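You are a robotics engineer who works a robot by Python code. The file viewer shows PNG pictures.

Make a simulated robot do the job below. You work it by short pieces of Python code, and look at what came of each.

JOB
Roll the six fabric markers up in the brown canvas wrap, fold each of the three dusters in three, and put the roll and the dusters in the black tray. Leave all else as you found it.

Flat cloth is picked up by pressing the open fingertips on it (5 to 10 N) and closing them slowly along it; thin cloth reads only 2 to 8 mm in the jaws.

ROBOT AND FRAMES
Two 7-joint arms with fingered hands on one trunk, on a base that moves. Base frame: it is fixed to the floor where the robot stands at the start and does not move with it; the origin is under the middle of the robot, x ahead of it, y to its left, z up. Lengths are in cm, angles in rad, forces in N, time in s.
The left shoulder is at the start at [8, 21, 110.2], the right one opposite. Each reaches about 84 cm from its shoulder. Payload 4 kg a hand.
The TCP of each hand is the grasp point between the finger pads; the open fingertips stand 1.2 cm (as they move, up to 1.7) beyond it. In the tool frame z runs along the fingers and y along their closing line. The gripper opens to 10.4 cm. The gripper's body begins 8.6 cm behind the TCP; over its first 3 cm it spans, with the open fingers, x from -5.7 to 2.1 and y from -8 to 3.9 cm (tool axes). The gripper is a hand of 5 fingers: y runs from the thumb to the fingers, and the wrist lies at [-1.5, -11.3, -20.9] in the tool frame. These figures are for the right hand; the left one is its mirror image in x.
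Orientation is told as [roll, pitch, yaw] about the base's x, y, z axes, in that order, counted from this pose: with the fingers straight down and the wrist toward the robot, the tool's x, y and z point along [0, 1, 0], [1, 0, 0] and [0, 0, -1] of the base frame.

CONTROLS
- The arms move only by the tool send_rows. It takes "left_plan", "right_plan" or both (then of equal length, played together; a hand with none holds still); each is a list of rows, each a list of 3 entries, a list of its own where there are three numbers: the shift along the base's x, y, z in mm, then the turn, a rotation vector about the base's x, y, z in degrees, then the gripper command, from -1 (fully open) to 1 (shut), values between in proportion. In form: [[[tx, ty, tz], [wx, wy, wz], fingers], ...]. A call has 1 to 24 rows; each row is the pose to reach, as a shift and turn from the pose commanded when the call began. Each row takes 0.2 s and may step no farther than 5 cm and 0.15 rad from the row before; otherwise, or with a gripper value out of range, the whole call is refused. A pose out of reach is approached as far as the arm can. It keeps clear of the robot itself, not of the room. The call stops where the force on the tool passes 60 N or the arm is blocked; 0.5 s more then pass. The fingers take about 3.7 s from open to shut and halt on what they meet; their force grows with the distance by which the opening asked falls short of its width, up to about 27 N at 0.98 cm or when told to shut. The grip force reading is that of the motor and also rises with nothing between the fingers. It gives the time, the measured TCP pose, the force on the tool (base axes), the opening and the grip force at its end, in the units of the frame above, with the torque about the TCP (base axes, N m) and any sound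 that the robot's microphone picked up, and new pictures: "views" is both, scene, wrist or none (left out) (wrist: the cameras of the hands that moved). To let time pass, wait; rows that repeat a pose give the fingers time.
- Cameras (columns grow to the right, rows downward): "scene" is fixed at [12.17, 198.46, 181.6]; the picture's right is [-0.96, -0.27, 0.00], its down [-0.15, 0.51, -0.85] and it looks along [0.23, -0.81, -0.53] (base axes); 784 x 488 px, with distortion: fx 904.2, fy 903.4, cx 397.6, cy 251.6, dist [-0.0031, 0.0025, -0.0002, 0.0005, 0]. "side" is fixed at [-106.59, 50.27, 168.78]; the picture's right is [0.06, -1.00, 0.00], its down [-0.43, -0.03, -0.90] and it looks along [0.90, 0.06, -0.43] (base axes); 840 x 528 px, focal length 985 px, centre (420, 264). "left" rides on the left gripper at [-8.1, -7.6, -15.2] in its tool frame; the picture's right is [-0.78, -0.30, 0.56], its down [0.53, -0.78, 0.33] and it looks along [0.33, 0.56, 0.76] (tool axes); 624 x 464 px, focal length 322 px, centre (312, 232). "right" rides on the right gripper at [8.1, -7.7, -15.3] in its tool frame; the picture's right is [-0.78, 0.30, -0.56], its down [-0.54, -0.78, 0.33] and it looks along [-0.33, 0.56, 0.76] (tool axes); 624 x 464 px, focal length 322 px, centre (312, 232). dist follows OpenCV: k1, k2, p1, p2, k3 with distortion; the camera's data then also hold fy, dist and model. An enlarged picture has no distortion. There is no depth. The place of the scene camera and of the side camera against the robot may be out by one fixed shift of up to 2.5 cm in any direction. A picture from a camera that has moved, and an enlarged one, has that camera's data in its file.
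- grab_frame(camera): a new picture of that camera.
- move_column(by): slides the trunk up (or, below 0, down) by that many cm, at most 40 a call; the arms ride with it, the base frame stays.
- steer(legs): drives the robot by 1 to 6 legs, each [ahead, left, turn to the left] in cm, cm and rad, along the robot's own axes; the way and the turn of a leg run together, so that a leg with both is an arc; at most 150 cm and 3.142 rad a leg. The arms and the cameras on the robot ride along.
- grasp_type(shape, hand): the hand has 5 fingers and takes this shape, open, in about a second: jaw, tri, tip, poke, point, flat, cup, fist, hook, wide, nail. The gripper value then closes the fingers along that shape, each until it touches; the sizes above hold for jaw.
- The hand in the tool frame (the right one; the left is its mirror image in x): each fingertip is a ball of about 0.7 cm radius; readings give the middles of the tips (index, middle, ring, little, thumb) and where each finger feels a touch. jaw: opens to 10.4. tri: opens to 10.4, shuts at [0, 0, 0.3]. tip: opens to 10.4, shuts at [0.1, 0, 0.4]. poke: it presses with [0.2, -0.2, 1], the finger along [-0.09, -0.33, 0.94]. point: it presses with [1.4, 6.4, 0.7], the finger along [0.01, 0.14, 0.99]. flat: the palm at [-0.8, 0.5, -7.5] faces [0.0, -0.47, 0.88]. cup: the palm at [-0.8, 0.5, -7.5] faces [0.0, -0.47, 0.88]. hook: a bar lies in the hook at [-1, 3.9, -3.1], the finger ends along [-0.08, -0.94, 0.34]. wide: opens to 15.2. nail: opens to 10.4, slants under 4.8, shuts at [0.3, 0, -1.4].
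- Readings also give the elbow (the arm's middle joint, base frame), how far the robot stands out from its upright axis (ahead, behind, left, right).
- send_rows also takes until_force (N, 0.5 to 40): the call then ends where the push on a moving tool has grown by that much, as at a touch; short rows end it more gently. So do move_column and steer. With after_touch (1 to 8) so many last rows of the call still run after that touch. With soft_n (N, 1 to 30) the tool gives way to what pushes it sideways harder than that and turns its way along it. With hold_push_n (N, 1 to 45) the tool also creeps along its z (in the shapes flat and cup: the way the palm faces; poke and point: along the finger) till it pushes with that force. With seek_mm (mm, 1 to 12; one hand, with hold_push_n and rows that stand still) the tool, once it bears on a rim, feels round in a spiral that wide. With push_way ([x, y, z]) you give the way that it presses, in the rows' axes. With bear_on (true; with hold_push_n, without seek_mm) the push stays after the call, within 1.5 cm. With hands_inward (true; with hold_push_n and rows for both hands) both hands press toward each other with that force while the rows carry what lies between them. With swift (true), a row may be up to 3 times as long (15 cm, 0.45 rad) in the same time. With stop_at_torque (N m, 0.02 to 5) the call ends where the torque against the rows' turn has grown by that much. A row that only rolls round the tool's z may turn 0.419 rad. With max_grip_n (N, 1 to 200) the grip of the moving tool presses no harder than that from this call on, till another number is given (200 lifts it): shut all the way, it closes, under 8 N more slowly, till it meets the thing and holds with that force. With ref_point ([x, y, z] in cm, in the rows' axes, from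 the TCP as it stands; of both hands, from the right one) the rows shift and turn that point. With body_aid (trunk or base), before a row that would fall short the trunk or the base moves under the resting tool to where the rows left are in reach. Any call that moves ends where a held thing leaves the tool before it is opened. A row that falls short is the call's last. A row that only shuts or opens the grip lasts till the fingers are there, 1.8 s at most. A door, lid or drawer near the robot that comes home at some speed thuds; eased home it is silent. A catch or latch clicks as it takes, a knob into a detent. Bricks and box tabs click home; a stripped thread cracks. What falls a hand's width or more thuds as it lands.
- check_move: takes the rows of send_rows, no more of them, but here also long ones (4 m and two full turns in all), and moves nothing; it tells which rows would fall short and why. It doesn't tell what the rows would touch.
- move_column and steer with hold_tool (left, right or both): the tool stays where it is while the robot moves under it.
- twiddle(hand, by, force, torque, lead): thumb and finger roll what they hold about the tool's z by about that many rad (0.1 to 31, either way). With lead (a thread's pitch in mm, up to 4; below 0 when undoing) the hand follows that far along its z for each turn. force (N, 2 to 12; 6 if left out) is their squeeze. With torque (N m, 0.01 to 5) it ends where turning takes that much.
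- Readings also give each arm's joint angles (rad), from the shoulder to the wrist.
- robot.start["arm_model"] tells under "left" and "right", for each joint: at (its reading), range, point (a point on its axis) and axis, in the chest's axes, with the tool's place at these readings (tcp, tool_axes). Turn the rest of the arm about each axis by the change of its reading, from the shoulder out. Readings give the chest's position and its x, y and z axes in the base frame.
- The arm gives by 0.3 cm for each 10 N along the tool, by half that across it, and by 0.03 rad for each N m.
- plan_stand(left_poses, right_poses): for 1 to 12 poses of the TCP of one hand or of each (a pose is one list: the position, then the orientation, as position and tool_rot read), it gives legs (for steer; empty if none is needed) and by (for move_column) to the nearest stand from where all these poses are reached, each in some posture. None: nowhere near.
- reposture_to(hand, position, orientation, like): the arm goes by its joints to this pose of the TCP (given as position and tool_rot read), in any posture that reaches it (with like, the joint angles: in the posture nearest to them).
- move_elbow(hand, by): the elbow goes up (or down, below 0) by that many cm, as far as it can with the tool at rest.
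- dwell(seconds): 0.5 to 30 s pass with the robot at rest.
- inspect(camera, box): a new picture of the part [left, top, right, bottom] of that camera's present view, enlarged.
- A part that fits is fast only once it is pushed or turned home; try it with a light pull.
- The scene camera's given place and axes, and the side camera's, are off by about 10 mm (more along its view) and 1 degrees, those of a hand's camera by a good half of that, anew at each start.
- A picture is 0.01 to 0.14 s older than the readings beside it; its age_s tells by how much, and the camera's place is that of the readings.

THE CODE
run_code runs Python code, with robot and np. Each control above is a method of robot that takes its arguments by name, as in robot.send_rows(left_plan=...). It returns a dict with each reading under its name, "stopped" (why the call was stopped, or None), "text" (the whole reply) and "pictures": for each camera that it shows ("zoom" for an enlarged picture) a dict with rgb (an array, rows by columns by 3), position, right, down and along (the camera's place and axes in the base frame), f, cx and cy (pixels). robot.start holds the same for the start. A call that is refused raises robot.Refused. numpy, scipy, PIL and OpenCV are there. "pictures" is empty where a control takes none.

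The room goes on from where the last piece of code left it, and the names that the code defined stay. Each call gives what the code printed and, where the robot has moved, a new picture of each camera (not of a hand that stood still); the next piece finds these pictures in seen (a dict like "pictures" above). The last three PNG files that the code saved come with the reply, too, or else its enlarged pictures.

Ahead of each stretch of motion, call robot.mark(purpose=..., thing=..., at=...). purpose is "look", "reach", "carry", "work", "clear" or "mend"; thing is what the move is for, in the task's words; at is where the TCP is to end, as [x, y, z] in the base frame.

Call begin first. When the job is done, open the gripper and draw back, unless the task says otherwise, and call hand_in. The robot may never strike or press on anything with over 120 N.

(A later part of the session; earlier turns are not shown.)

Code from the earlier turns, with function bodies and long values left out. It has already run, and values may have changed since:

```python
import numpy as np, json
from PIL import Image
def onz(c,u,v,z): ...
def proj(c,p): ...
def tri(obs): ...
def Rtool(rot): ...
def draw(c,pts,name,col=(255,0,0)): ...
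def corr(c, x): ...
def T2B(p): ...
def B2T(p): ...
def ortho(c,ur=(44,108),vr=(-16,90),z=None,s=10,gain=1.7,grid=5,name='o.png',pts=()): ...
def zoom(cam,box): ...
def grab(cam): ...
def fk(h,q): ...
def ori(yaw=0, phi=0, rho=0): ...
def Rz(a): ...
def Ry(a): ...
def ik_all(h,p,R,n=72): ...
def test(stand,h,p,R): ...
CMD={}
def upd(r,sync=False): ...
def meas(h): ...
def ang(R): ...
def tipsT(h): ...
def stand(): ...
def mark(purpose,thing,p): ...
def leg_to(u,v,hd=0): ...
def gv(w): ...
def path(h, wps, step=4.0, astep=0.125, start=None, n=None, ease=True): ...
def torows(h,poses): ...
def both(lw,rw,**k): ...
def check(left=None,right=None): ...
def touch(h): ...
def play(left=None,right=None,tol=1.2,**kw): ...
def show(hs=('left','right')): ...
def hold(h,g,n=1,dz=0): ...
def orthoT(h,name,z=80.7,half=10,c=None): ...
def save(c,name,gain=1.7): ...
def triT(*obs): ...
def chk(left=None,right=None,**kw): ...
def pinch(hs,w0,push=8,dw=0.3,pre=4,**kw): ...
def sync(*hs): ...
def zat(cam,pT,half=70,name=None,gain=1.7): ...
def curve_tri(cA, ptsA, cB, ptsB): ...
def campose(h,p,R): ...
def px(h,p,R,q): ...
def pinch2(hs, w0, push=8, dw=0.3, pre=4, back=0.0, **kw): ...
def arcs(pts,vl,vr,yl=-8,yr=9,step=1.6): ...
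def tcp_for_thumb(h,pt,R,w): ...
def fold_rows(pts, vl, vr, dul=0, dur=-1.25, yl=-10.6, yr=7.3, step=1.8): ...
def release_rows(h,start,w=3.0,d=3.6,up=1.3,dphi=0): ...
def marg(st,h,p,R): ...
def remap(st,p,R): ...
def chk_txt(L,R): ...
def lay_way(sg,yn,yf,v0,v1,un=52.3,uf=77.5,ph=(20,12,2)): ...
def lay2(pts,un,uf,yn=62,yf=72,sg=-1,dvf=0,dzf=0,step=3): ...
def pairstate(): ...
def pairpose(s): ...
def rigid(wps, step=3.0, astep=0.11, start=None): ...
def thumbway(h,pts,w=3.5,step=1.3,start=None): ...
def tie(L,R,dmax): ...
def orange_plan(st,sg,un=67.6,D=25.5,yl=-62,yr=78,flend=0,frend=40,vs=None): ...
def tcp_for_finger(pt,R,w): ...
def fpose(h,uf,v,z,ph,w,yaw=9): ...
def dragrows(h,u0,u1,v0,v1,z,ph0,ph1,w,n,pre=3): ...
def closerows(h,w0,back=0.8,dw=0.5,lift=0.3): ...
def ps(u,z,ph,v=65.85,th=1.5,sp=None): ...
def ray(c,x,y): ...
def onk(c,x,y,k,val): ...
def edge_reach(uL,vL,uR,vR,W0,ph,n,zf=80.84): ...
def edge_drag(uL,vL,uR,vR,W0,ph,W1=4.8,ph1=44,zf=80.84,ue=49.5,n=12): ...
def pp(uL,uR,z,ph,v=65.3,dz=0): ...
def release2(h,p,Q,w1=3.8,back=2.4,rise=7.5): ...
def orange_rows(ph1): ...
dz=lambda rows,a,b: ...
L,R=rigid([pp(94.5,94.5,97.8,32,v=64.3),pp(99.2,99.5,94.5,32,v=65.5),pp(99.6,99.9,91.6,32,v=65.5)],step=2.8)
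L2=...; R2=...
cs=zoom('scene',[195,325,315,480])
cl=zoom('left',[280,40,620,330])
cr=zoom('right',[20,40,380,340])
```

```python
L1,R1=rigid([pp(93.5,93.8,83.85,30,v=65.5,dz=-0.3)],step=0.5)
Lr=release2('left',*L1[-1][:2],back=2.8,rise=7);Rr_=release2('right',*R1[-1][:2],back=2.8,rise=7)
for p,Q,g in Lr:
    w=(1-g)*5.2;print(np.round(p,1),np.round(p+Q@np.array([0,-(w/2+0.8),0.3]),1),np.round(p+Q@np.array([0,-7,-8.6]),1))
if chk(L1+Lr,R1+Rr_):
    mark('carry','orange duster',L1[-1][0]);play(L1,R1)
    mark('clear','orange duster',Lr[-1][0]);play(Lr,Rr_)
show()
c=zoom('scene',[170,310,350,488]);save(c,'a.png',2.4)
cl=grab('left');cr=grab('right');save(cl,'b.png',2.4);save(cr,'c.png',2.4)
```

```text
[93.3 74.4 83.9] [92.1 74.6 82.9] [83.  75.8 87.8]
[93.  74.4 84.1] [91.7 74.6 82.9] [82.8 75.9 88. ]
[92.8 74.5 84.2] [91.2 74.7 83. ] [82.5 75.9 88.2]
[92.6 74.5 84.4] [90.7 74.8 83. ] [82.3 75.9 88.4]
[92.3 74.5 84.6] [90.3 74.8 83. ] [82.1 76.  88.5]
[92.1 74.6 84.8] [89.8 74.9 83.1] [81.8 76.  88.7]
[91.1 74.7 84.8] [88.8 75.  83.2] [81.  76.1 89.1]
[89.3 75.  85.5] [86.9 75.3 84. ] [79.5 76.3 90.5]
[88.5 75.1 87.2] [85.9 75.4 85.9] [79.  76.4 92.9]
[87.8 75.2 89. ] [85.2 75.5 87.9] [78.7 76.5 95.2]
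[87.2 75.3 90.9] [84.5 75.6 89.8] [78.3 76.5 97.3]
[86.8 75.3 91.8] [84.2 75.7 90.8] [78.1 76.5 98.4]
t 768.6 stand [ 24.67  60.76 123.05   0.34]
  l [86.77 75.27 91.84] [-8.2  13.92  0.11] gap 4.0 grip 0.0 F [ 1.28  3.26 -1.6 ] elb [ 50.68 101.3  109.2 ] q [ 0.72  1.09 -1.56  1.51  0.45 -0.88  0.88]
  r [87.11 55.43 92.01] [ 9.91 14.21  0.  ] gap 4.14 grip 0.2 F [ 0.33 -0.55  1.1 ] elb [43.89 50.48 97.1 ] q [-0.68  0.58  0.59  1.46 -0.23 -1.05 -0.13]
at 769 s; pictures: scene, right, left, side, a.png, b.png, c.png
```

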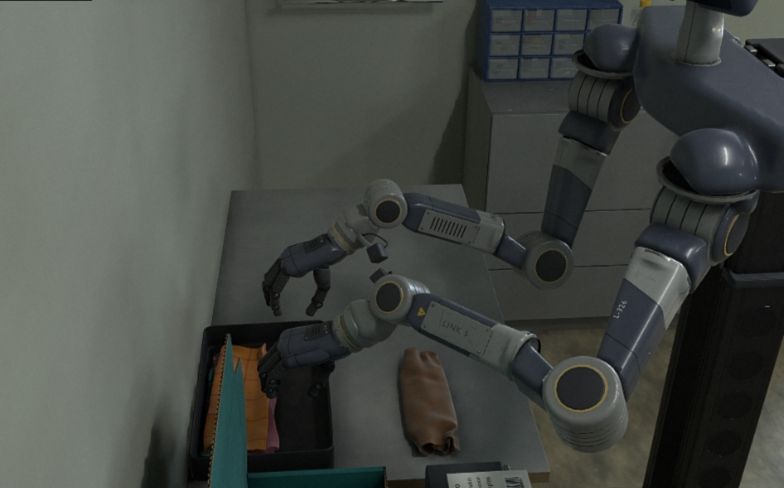

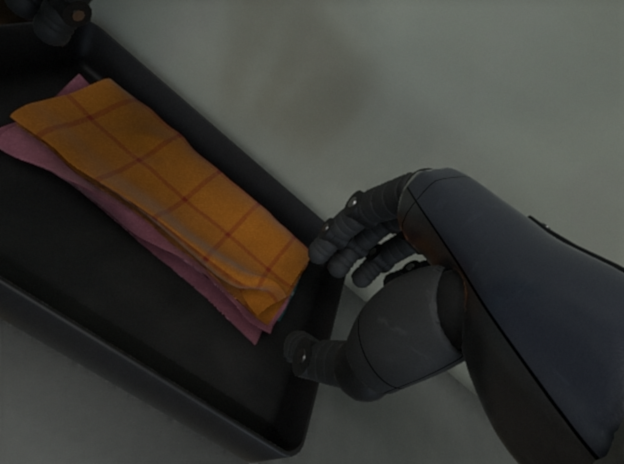

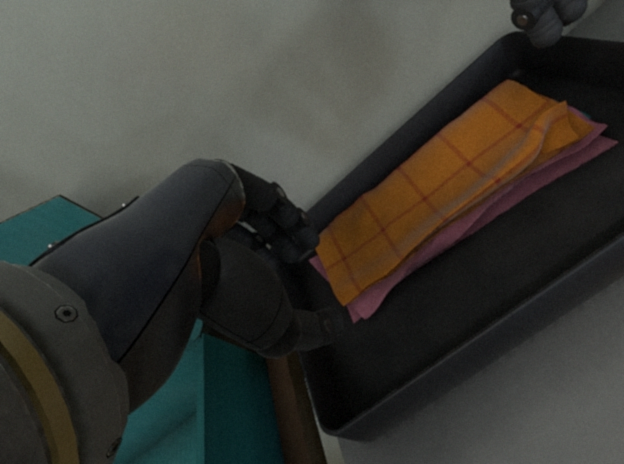

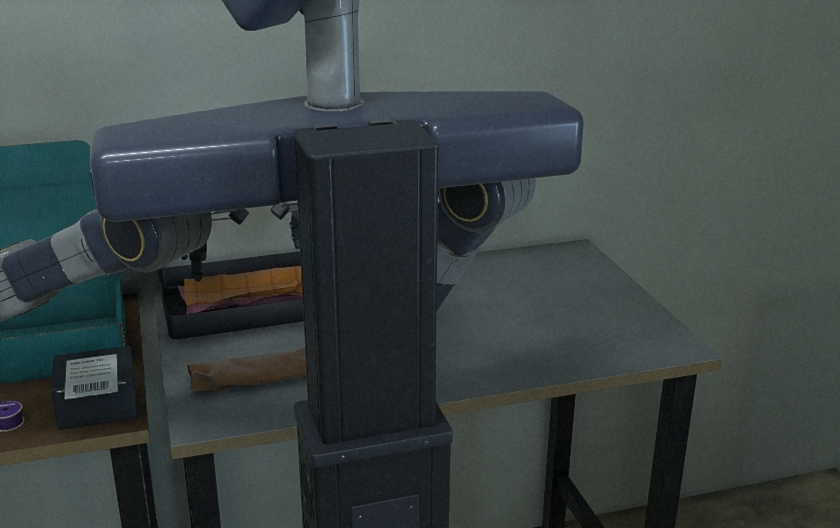

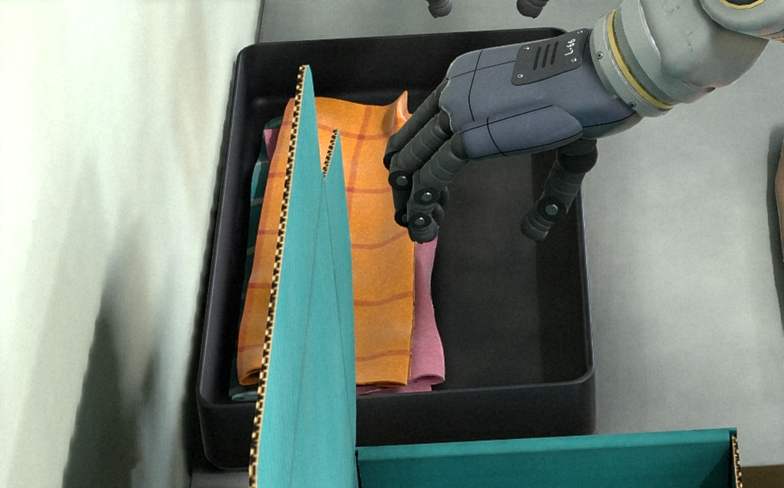

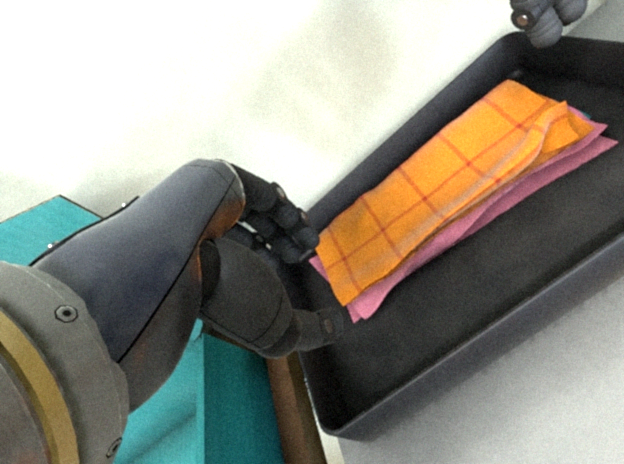

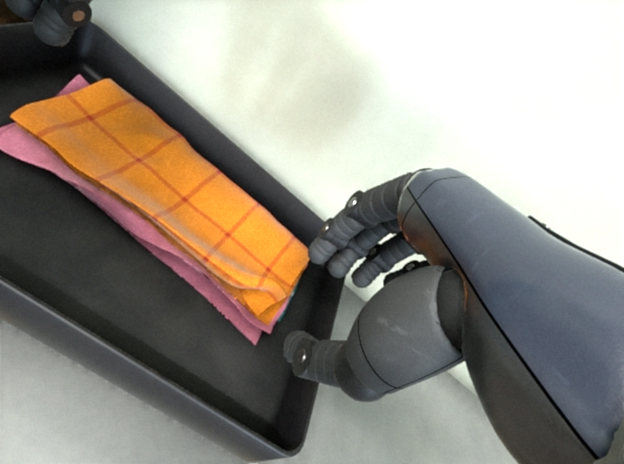

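```python
cs=zat('scene',(64,68,82),75,'a.png',2.0)
ortho(cs,ur=(56,74),vr=(50,86),s=26,grid=2,gain=2.0,z=82,name='b.png')
a=ortho(cl,ur=(78,106),vr=(48,84),s=15,grid=2,gain=2.8,z=80.8,name=None)
b=ortho(cr,ur=(78,106),vr=(48,84),s=15,grid=2,gain=2.8,z=80.8,name=None)
Image.fromarray(np.hstack([a,b])).save('c.png')
```

```text
at 769 s; pictures: a.png, b.png, c.png
```

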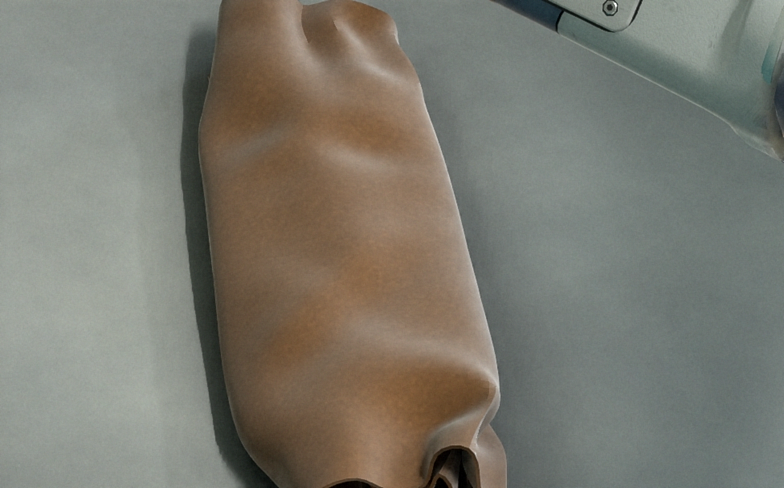

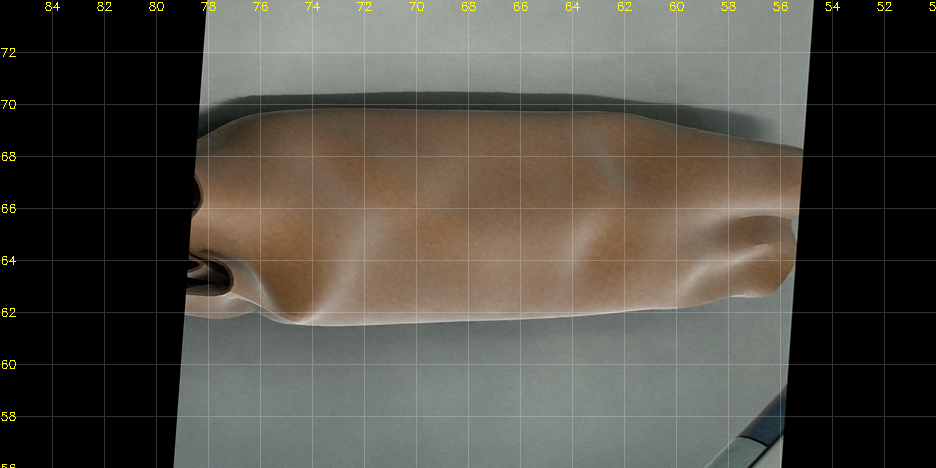

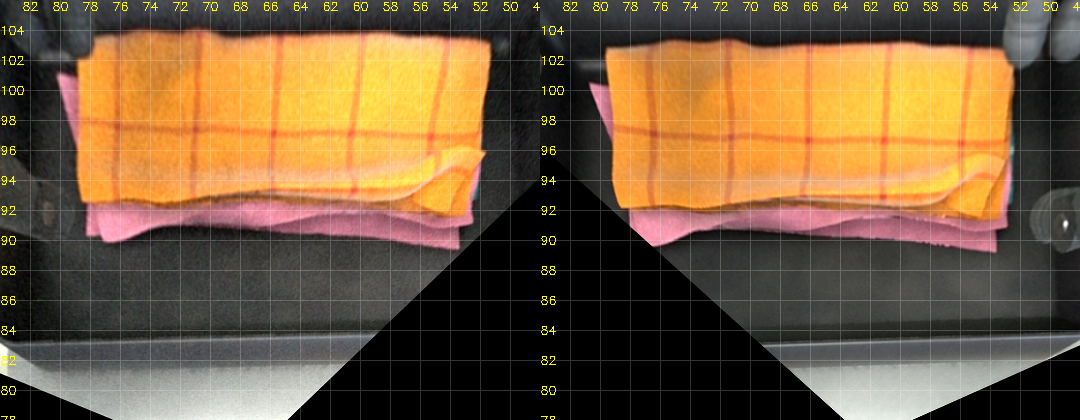

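```python
sync()
g=gv(9)
lw=[((77,77,92),ori(-8,8),g),((67,78,90),ori(-7,2),g),((65.3,78,87),ori(-7,1),g)]
rw=[((77,57,92),ori(8,8),g),((67.3,58.3,90),ori(7,2),g),((65.6,58.5,87),ori(7,1),g)]
L=path('left',lw,step=3,n=11);R=path('right',rw,step=3,n=11)
L=[(p,Q,g) for p,Q,_ in L];R=[(p,Q,g) for p,Q,_ in R]
mark('reach','roll of markers',(65.3,78,81.45))
if chk(L,R): play(L,R)
show()
cl=grab('left');cr=grab('right')
a=ortho(cl,ur=(56,74),vr=(50,86),s=24,grid=2,gain=2.4,z=82,name=None)
b=ortho(cr,ur=(56,74),vr=(50,86),s=24,grid=2,gain=2.4,z=82,name=None)
Image.fromarray(np.vstack([a,b])).save('a.png')
save(zoom('scene',[370,330,500,480]),'b.png',2.2)
zat('side',(64,68,82),100,'c.png',2.0)
```

```text
t 771.9 stand [ 24.67  60.76 123.     0.34]
  l [65.36 77.98 86.98] [-6.88  0.97 -0.29] gap 9.06 grip 0.1 F [-0.24  1.68  0.  ] elb [ 38.29 106.74 107.1 ] q [ 1.25  0.98 -2.    2.1   0.32 -1.14  0.99]
  r [65.63 58.45 87.09] [6.93 0.8  0.23] gap 8.97 grip 0.1 F [ 0.16 -1.33  0.9 ] elb [32.29 41.06 93.  ] q [-1.08  0.08  0.49  1.95 -0.32 -1.42  0.42]
at 772 s; pictures: scene, right, left, side, a.png, b.png, c.png
```

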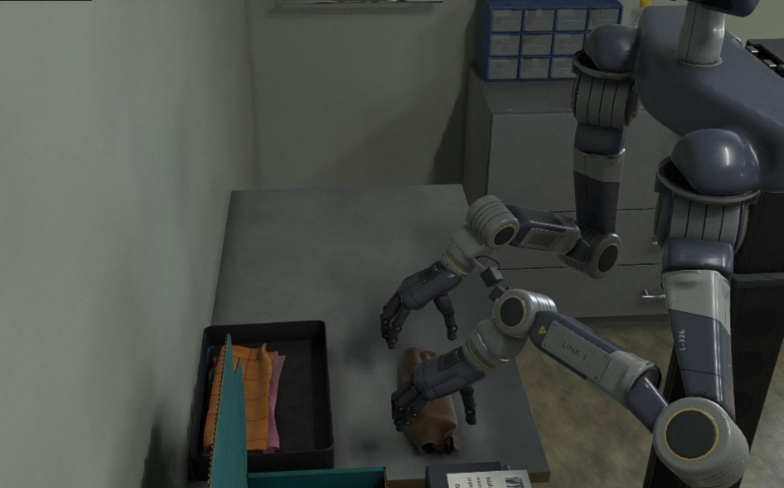

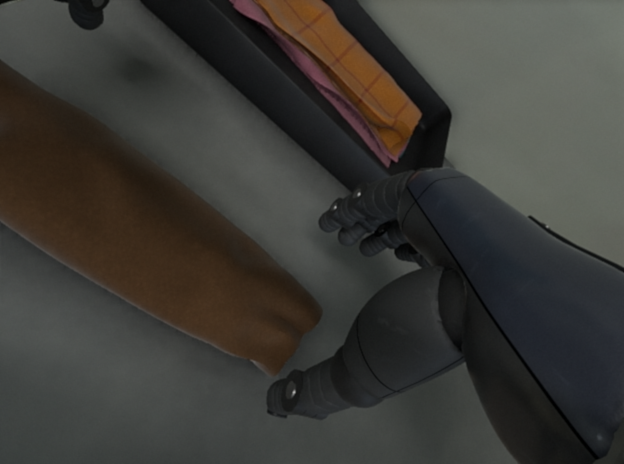

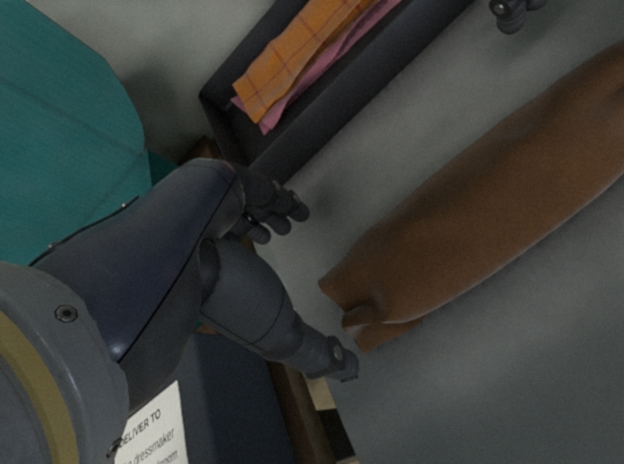

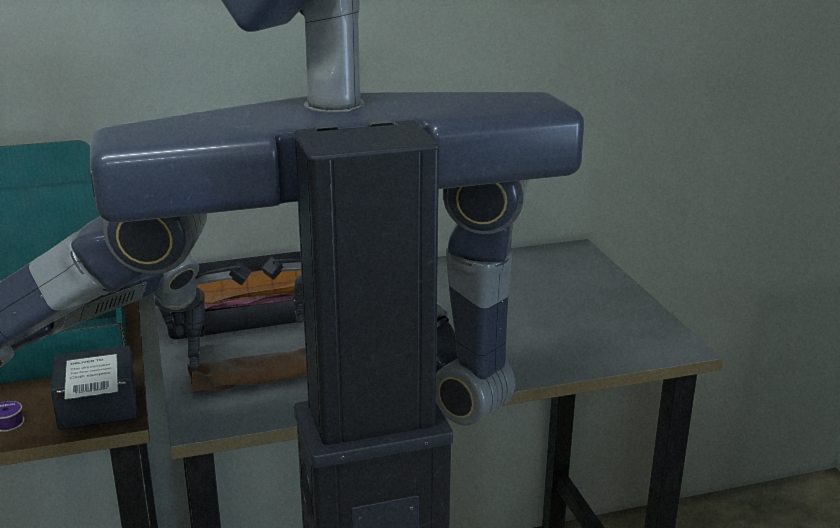

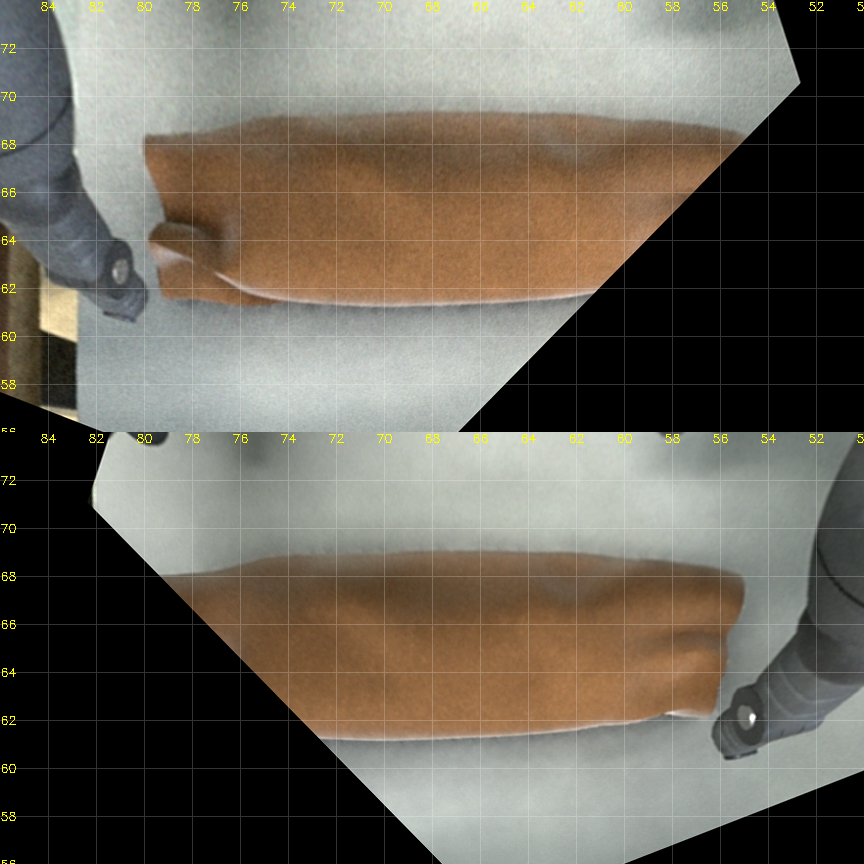

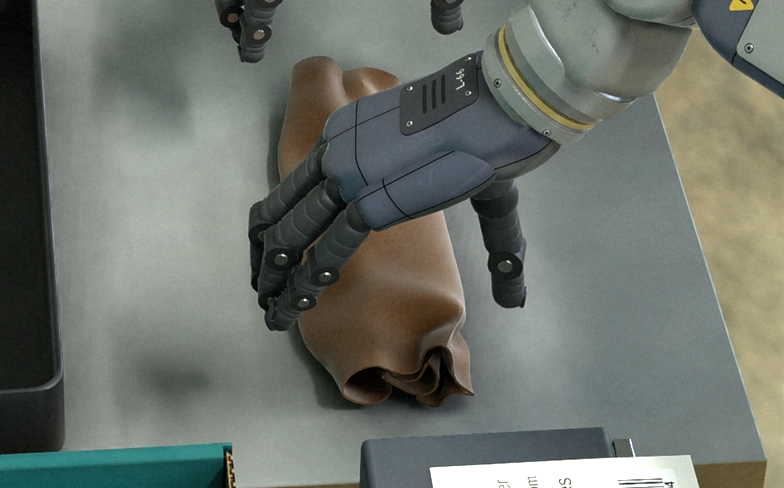

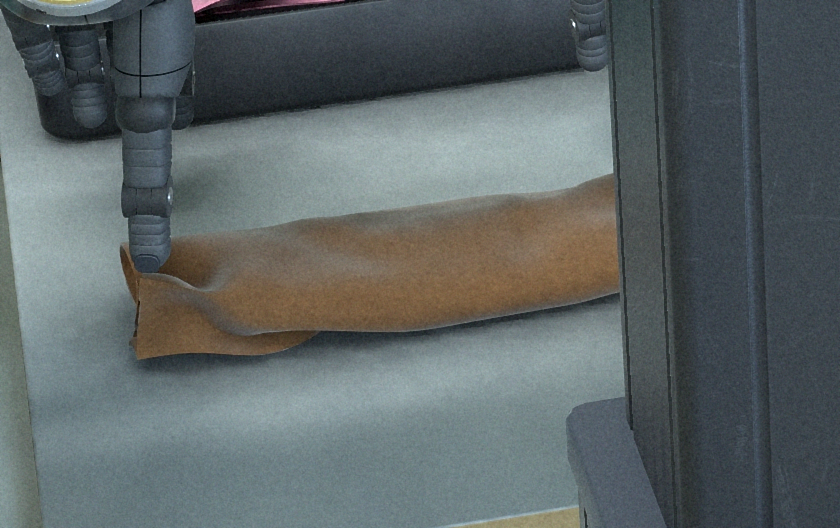

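```python
L,R=both([((65.0,77.55,83.5),ori(-6.5,0.5),gv(8.8)),((65.0,77.55,81.45),ori(-6.5,0.5),gv(8.5))],[((65.3,58.3,83.5),ori(6.5,0.5),gv(8.8)),((65.3,58.3,81.45),ori(6.5,0.5),gv(8.5))],step=1.6)
ws=np.arange(8.05,0.3,-0.45)
Lc=[(L[-1][0],L[-1][1],gv(w)) for w in ws]+[(L[-1][0],L[-1][1],1)]
Rc=[(R[-1][0],R[-1][1],gv(w)) for w in ws]+[(R[-1][0],R[-1][1],1)]
mark('reach','roll of markers',L[-1][0])
if chk(L,R):
    play(L,R);show()
    play(Lc,Rc,max_grip_n=10)
show()
save(zoom('scene',[370,330,500,480]),'a.png',2.2)
save(zoom('left',[200,140,500,380]),'b.png',2.8);save(zoom('right',[130,140,430,380]),'c.png',2.8)
```

```text
t 774.1 stand [ 24.67  60.76 123.     0.34]
  l [65.04 77.54 81.4 ] [-6.59  0.52 -0.  ] gap 8.51 grip 0.1 F [0.69 1.03 0.4 ] elb [ 37.28 105.4  104.9 ] q [ 1.28  0.89 -2.14  1.97  0.17 -1.03  1.03]
  r [65.37 58.31 81.64] [ 6.53  0.23 -0.11] gap 8.51 grip 0.1 F [-0.29 -0.21 -0.9 ] elb [31.06 38.53 93.  ] q [-1.09 -0.01  0.47  1.84 -0.32 -1.26  0.53]
  > ['left_mean force: [0.31, 1.06, 0.44]', 'right_mean force: [0.08, -0.02, -0.58]']
t 781.2 stand [ 24.67  60.76 123.     0.34]
  l [65.04 77.51 81.42] [-6.59  0.52 -0.11] gap 1.45 grip 10.3 F [0.86 0.33 0.8 ] elb [ 37.28 105.4  104.9 ] q [ 1.28  0.89 -2.14  1.97  0.17 -1.03  1.03]
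  r [65.34 58.3  81.67] [ 6.53  0.23 -0.11] gap 1.4 grip 9.7 F [0.29 0.21 0.7 ] elb [31.06 38.53 93.  ] q [-1.09 -0.01  0.47  1.84 -0.32 -1.26  0.53]
at 781 s; pictures: scene, right, left, side, a.png, b.png, c.png
```

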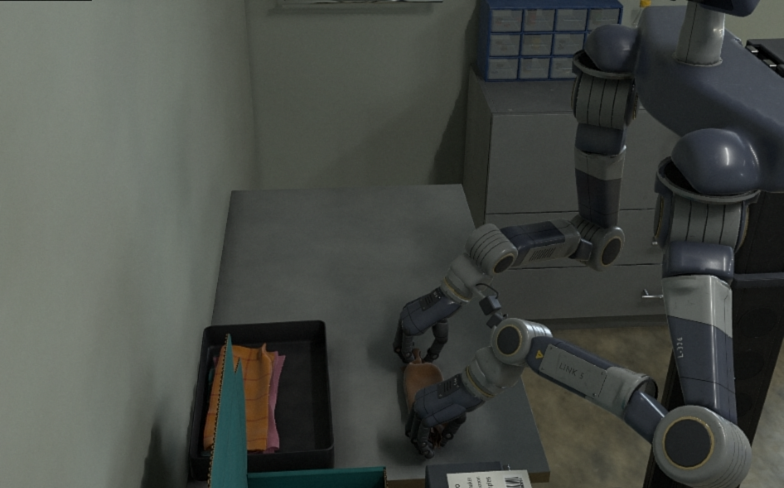

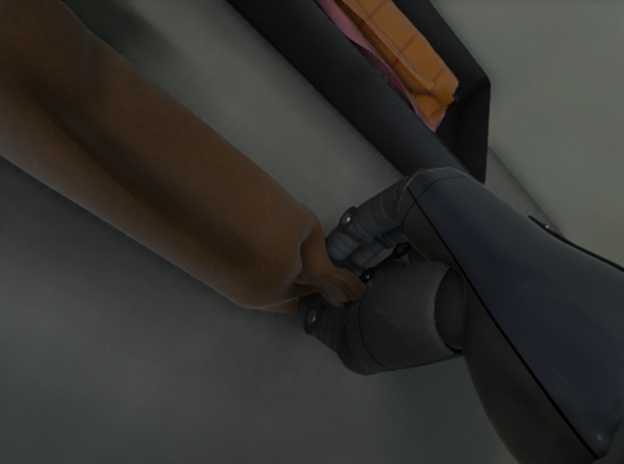

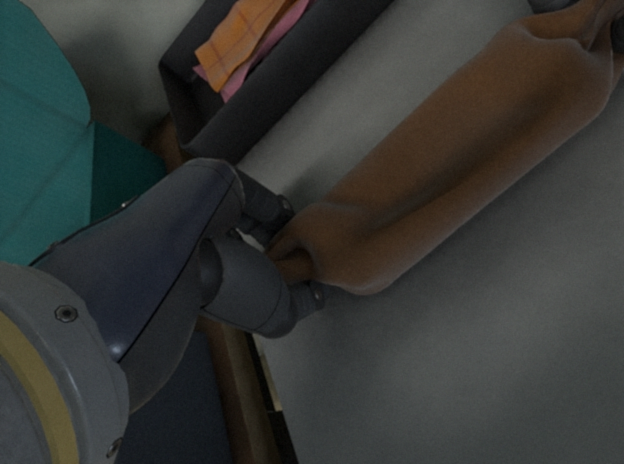

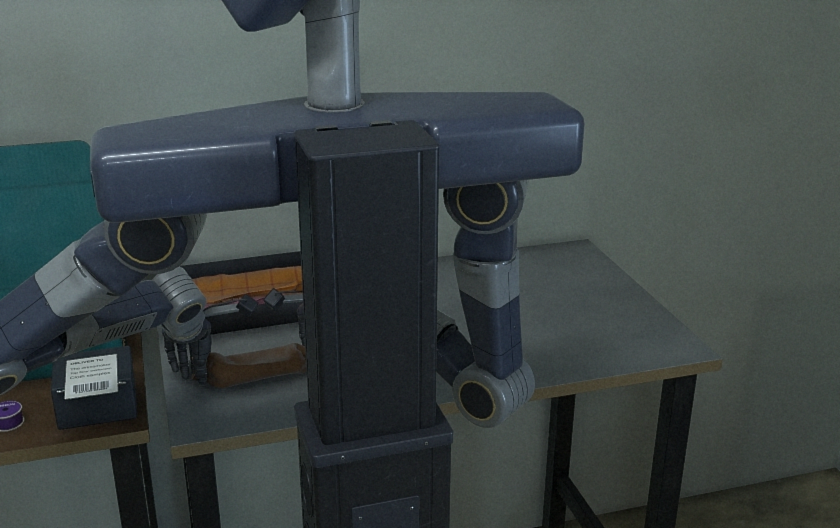

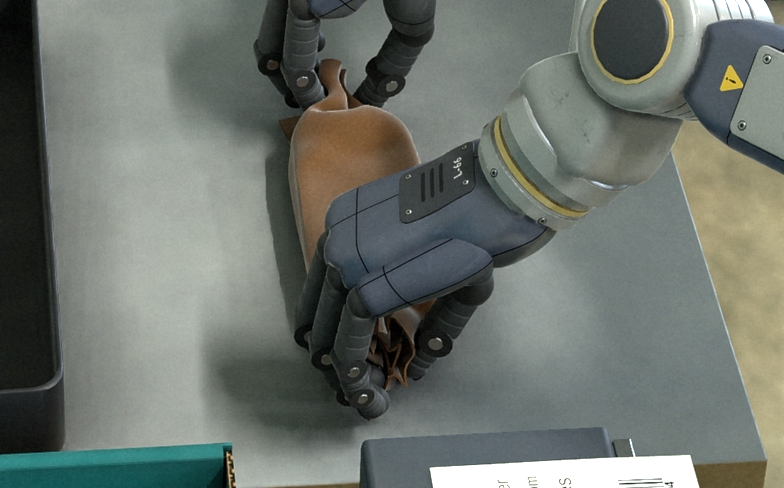

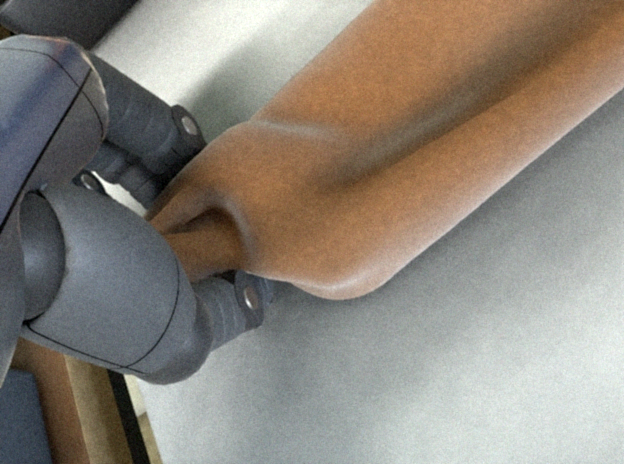

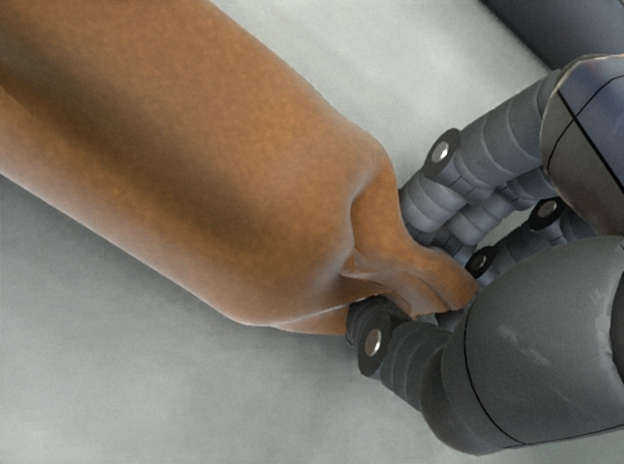

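```python
sync();s=pairstate();print(s)
SP=s[4]-0.15
def pr(u,z,ph=0,v=None,th=None,dz=0):
    th=s[3] if th is None else th
    return [u,s[1] if v is None else v,z,th,SP,dz,-6.5+th-s[3],6.5+th-s[3],ph,ph]
L,R=rigid([pr(s[0],84,0.5),pr(s[0]+1.0,90,1)],step=1.3)
mark('carry','roll of markers',(86.5,75.5,82))
if chk(L,R): play(L,R)
show()
zat('scene',(66,68,87),70,'a.png',2.2)
zat('side',(66,68,87),100,'b.png',2.2)
```

```text
[65.19 67.9  81.55  0.91 19.21 -0.25 -6.59  6.53  0.52  0.23]
t 783.4 stand [ 24.67  60.76 123.11   0.34]
  l [66.02 77.46 90.01] [-6.59  0.92  0.  ] gap 1.24 grip 10.0 F [-0.96  2.05 -2.9 ] elb [ 39.99 106.44 107.4 ] q [ 1.18  1.   -1.88  2.14  0.4  -1.24  0.97]
  r [66.36 58.41 89.93] [6.53 1.09 0.11] gap 1.2 grip 10.7 F [ 0.74 -0.59 -1.6 ] elb [33.33 43.35 93.3 ] q [-1.11  0.17  0.55  1.98 -0.35 -1.5   0.35]
at 784 s; pictures: scene, right, left, side, a.png, b.png
```

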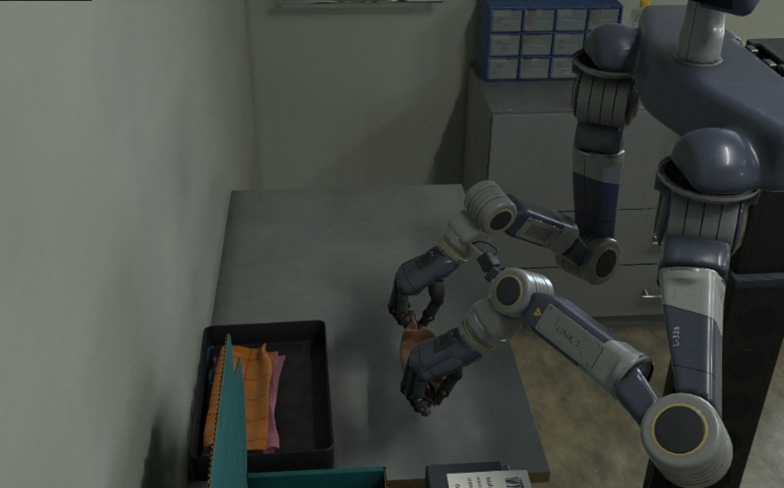

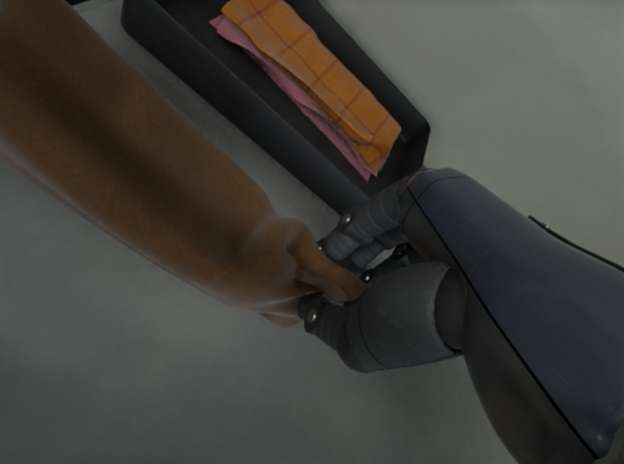

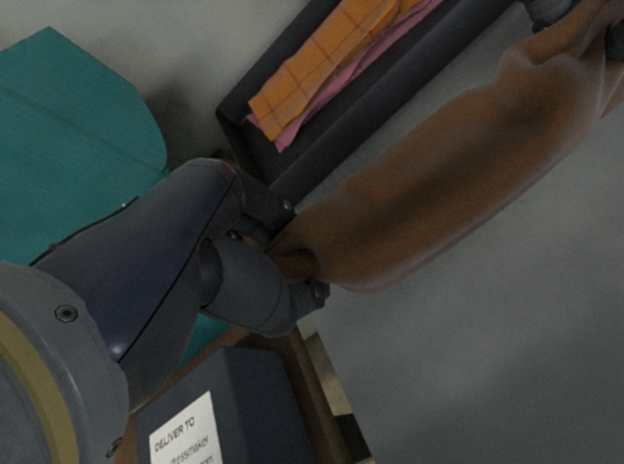

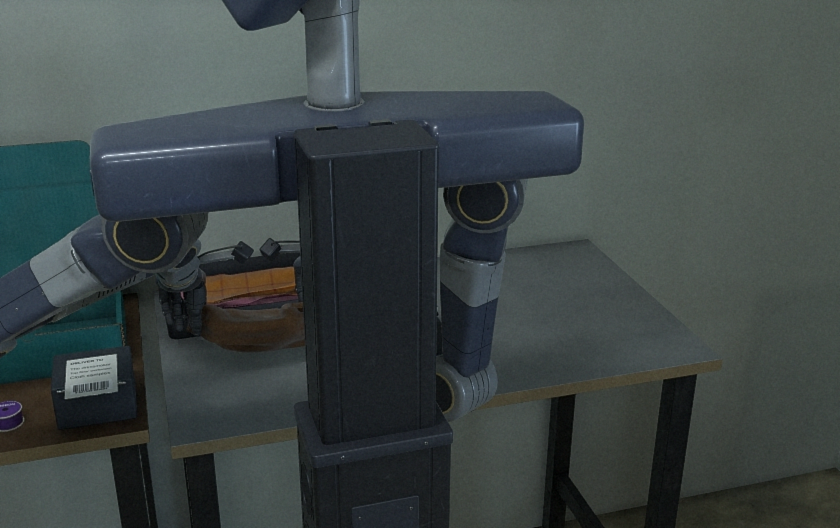

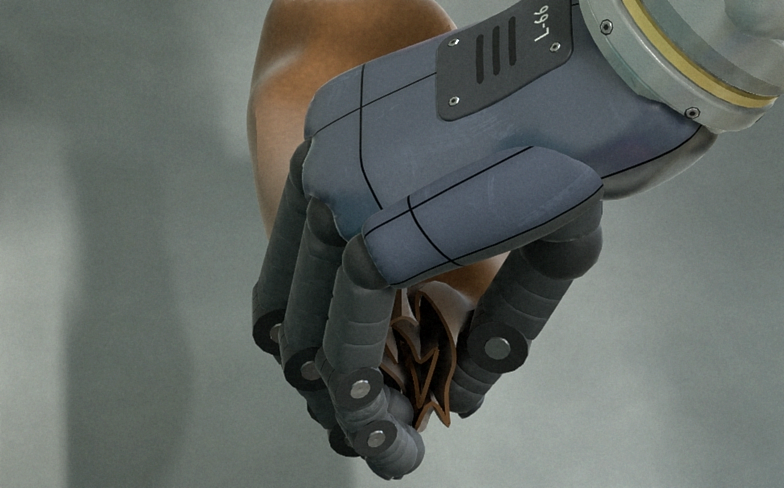

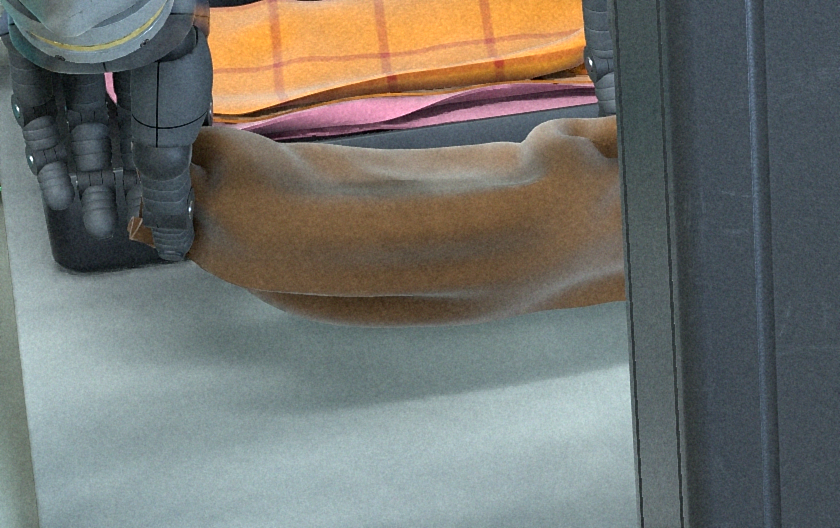

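```python
cr=zoom('right',[180,220,380,370]);save(cr,'a.png',3.5)
cl=zoom('left',[440,0,624,220]);save(cl,'b.png',3.2)
cd=zat('side',(66,68,87),100,None)
for x,y in [(420,325),(620,300),(330,320),(420,295)]:print(onk(cd,x,y,0,65.0),onk(cd,x,y,0,63.5))
cs=zoom('scene',[385,305,475,425]);save(cs,'c.png',2.4)
```

```text
[65.   68.28 84.87] [63.5  68.43 85.73]
[65.   60.2  84.74] [63.5  60.44 85.6 ]
[65.   71.8  85.66] [63.5  71.91 86.51]
[65.   68.19 86.23] [63.5  68.35 87.07]
at 784 s; pictures: a.png, b.png, c.png
```

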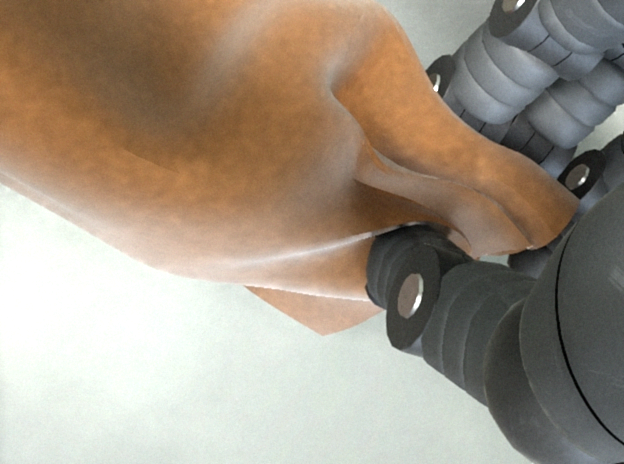

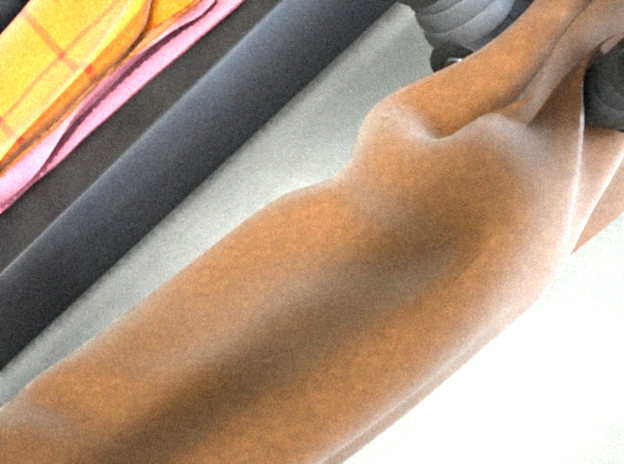

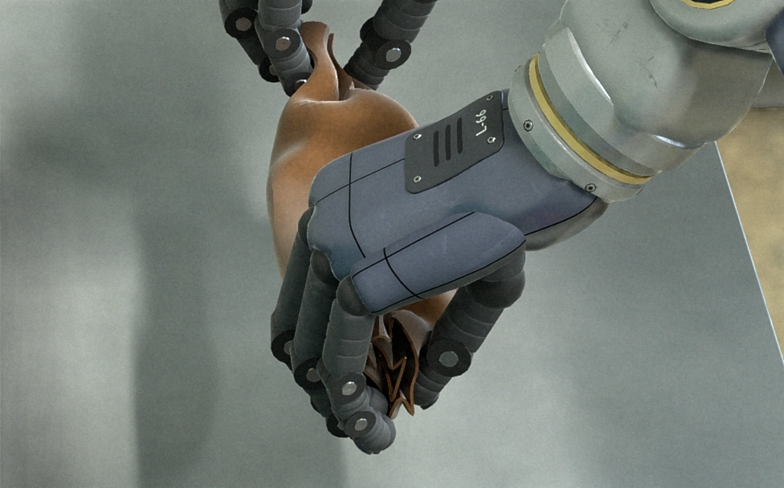

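```python
print(onk(cr,325,335,1,56.0),onk(cr,325,335,1,56.6))
L,R=rigid([pr(72,92.8,0,v=67.4),pr(83,93.2,-3,v=66.3,th=1.5),pr(87.8,90.5,-6,v=66.1,th=1.5),pr(88.0,87.2,-8,v=66.1,th=1.5)],step=2.0)
L2,R2=rigid([pr(87.3,84.3,-9,v=66.1,th=1.5),pr(86.8,82.35,-10,v=66.1,th=1.5)],step=1.0,start=pr(88.0,87.2,-8,v=66.1,th=1.5))
print(len(L),len(L2),chk_txt(L+L2,R+R2)[:300])
if chk(L+L2,R+R2): play(L,R)
show()
save(zoom('scene',[215,290,365,480]),'a.png',2.4)
save(grab('left'),'b.png',2.8);save(grab('right'),'c.png',2.8)
```

```text
[66.9  56.   82.21] [66.34 56.6  83.62]
15 6 every row is in reach
t 787.1 stand [ 24.67  60.76 123.16   0.34]
  l [87.79 75.57 87.22] [-5.91 -7.91  0.11] gap 1.22 grip 10.2 F [ 0.48  1.32 -0.2 ] elb [ 55.62  96.43 111.  ] q [ 0.47  1.16 -1.44  1.1   0.87 -1.06  0.58]
  r [88.28 56.54 87.09] [ 7.33 -7.79  0.11] gap 1.2 grip 10.3 F [0.96 0.29 1.7 ] elb [ 50.64  52.4  102.4 ] q [-0.55  0.86  0.57  0.99 -0.4  -1.24 -0.05]
at 787 s; pictures: scene, right, left, side, a.png, b.png, c.png
```

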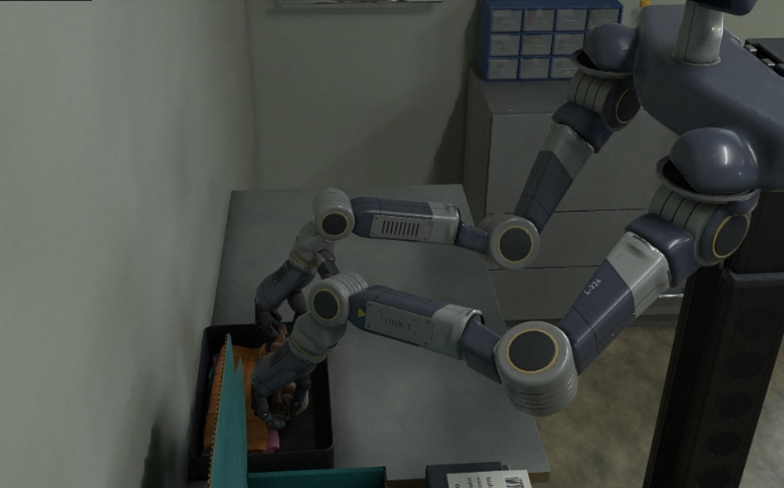

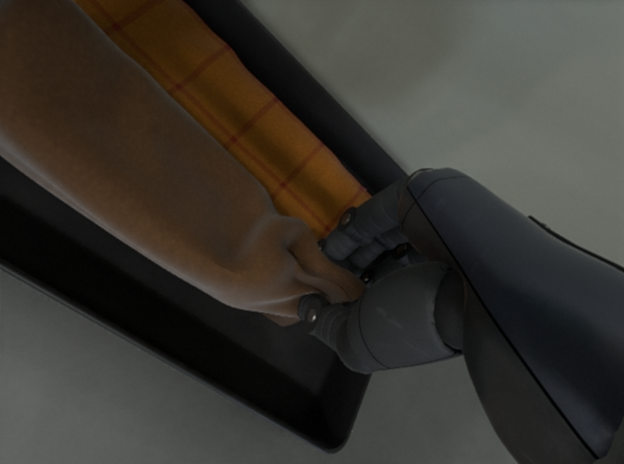

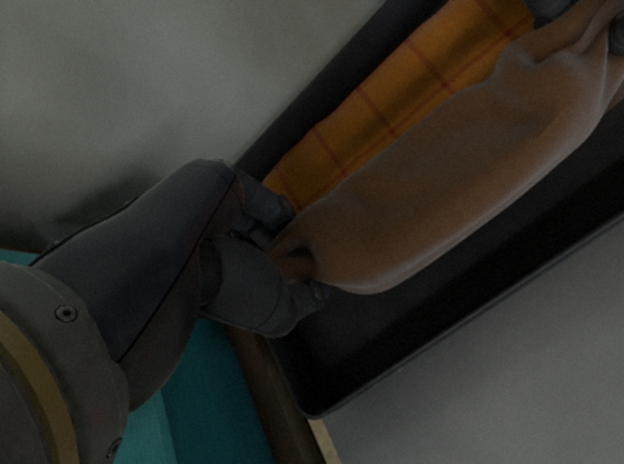

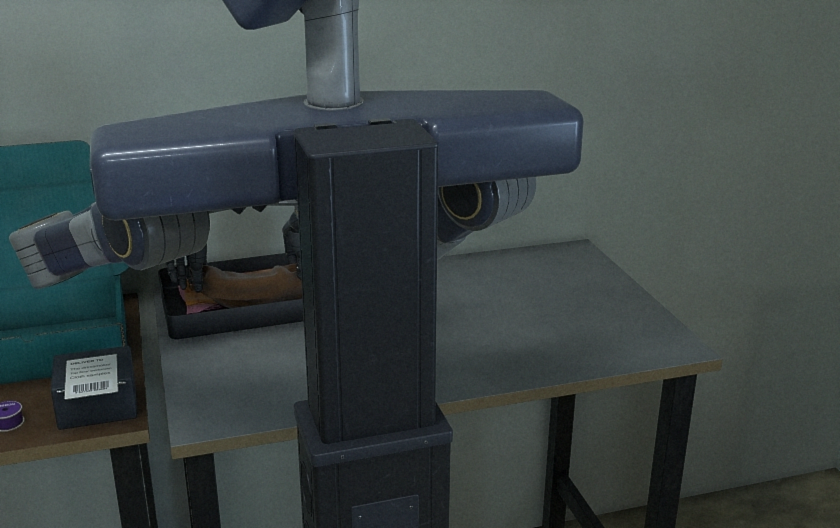

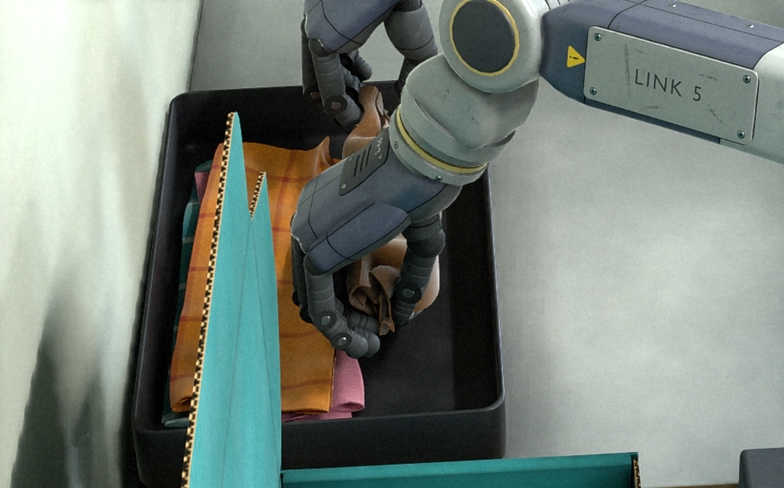

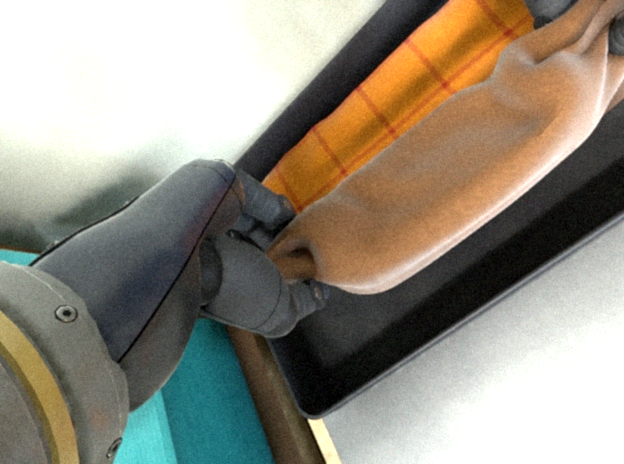

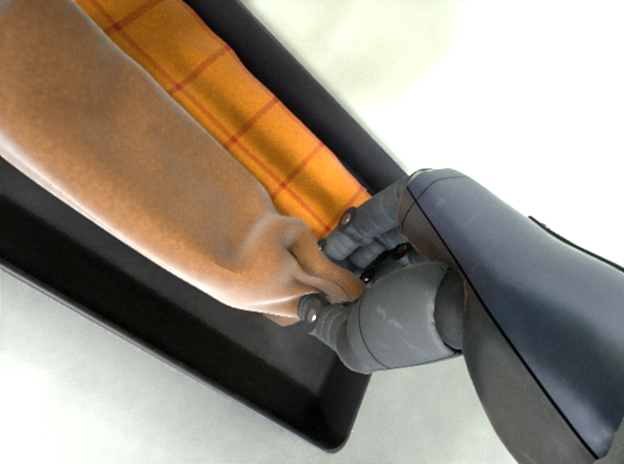

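```python
play(L2,R2)
show()
save(zoom('scene',[215,290,365,480]),'a.png',2.4)
save(grab('left'),'b.png',3.0);save(grab('right'),'c.png',3.0)
```

```text
t 789.0 stand [ 24.67  60.76 123.17   0.34]
  l [86.58 75.61 82.31] [-5.91 -9.91 -0.11] gap 1.22 grip 10.2 F [-0.11  1.74  0.3 ] elb [ 55.03  95.69 109.1 ] q [ 0.46  1.09 -1.48  1.03  0.85 -0.99  0.58]
  r [87.13 56.6  82.32] [ 7.33 -9.97  0.29] gap 1.2 grip 10.2 F [-0.14 -1.86  2.4 ] elb [ 49.74  51.66 101.3 ] q [-0.54  0.81  0.58  0.92 -0.39 -1.16 -0.02]
at 789 s; pictures: scene, right, left, side, a.png, b.png, c.png
```

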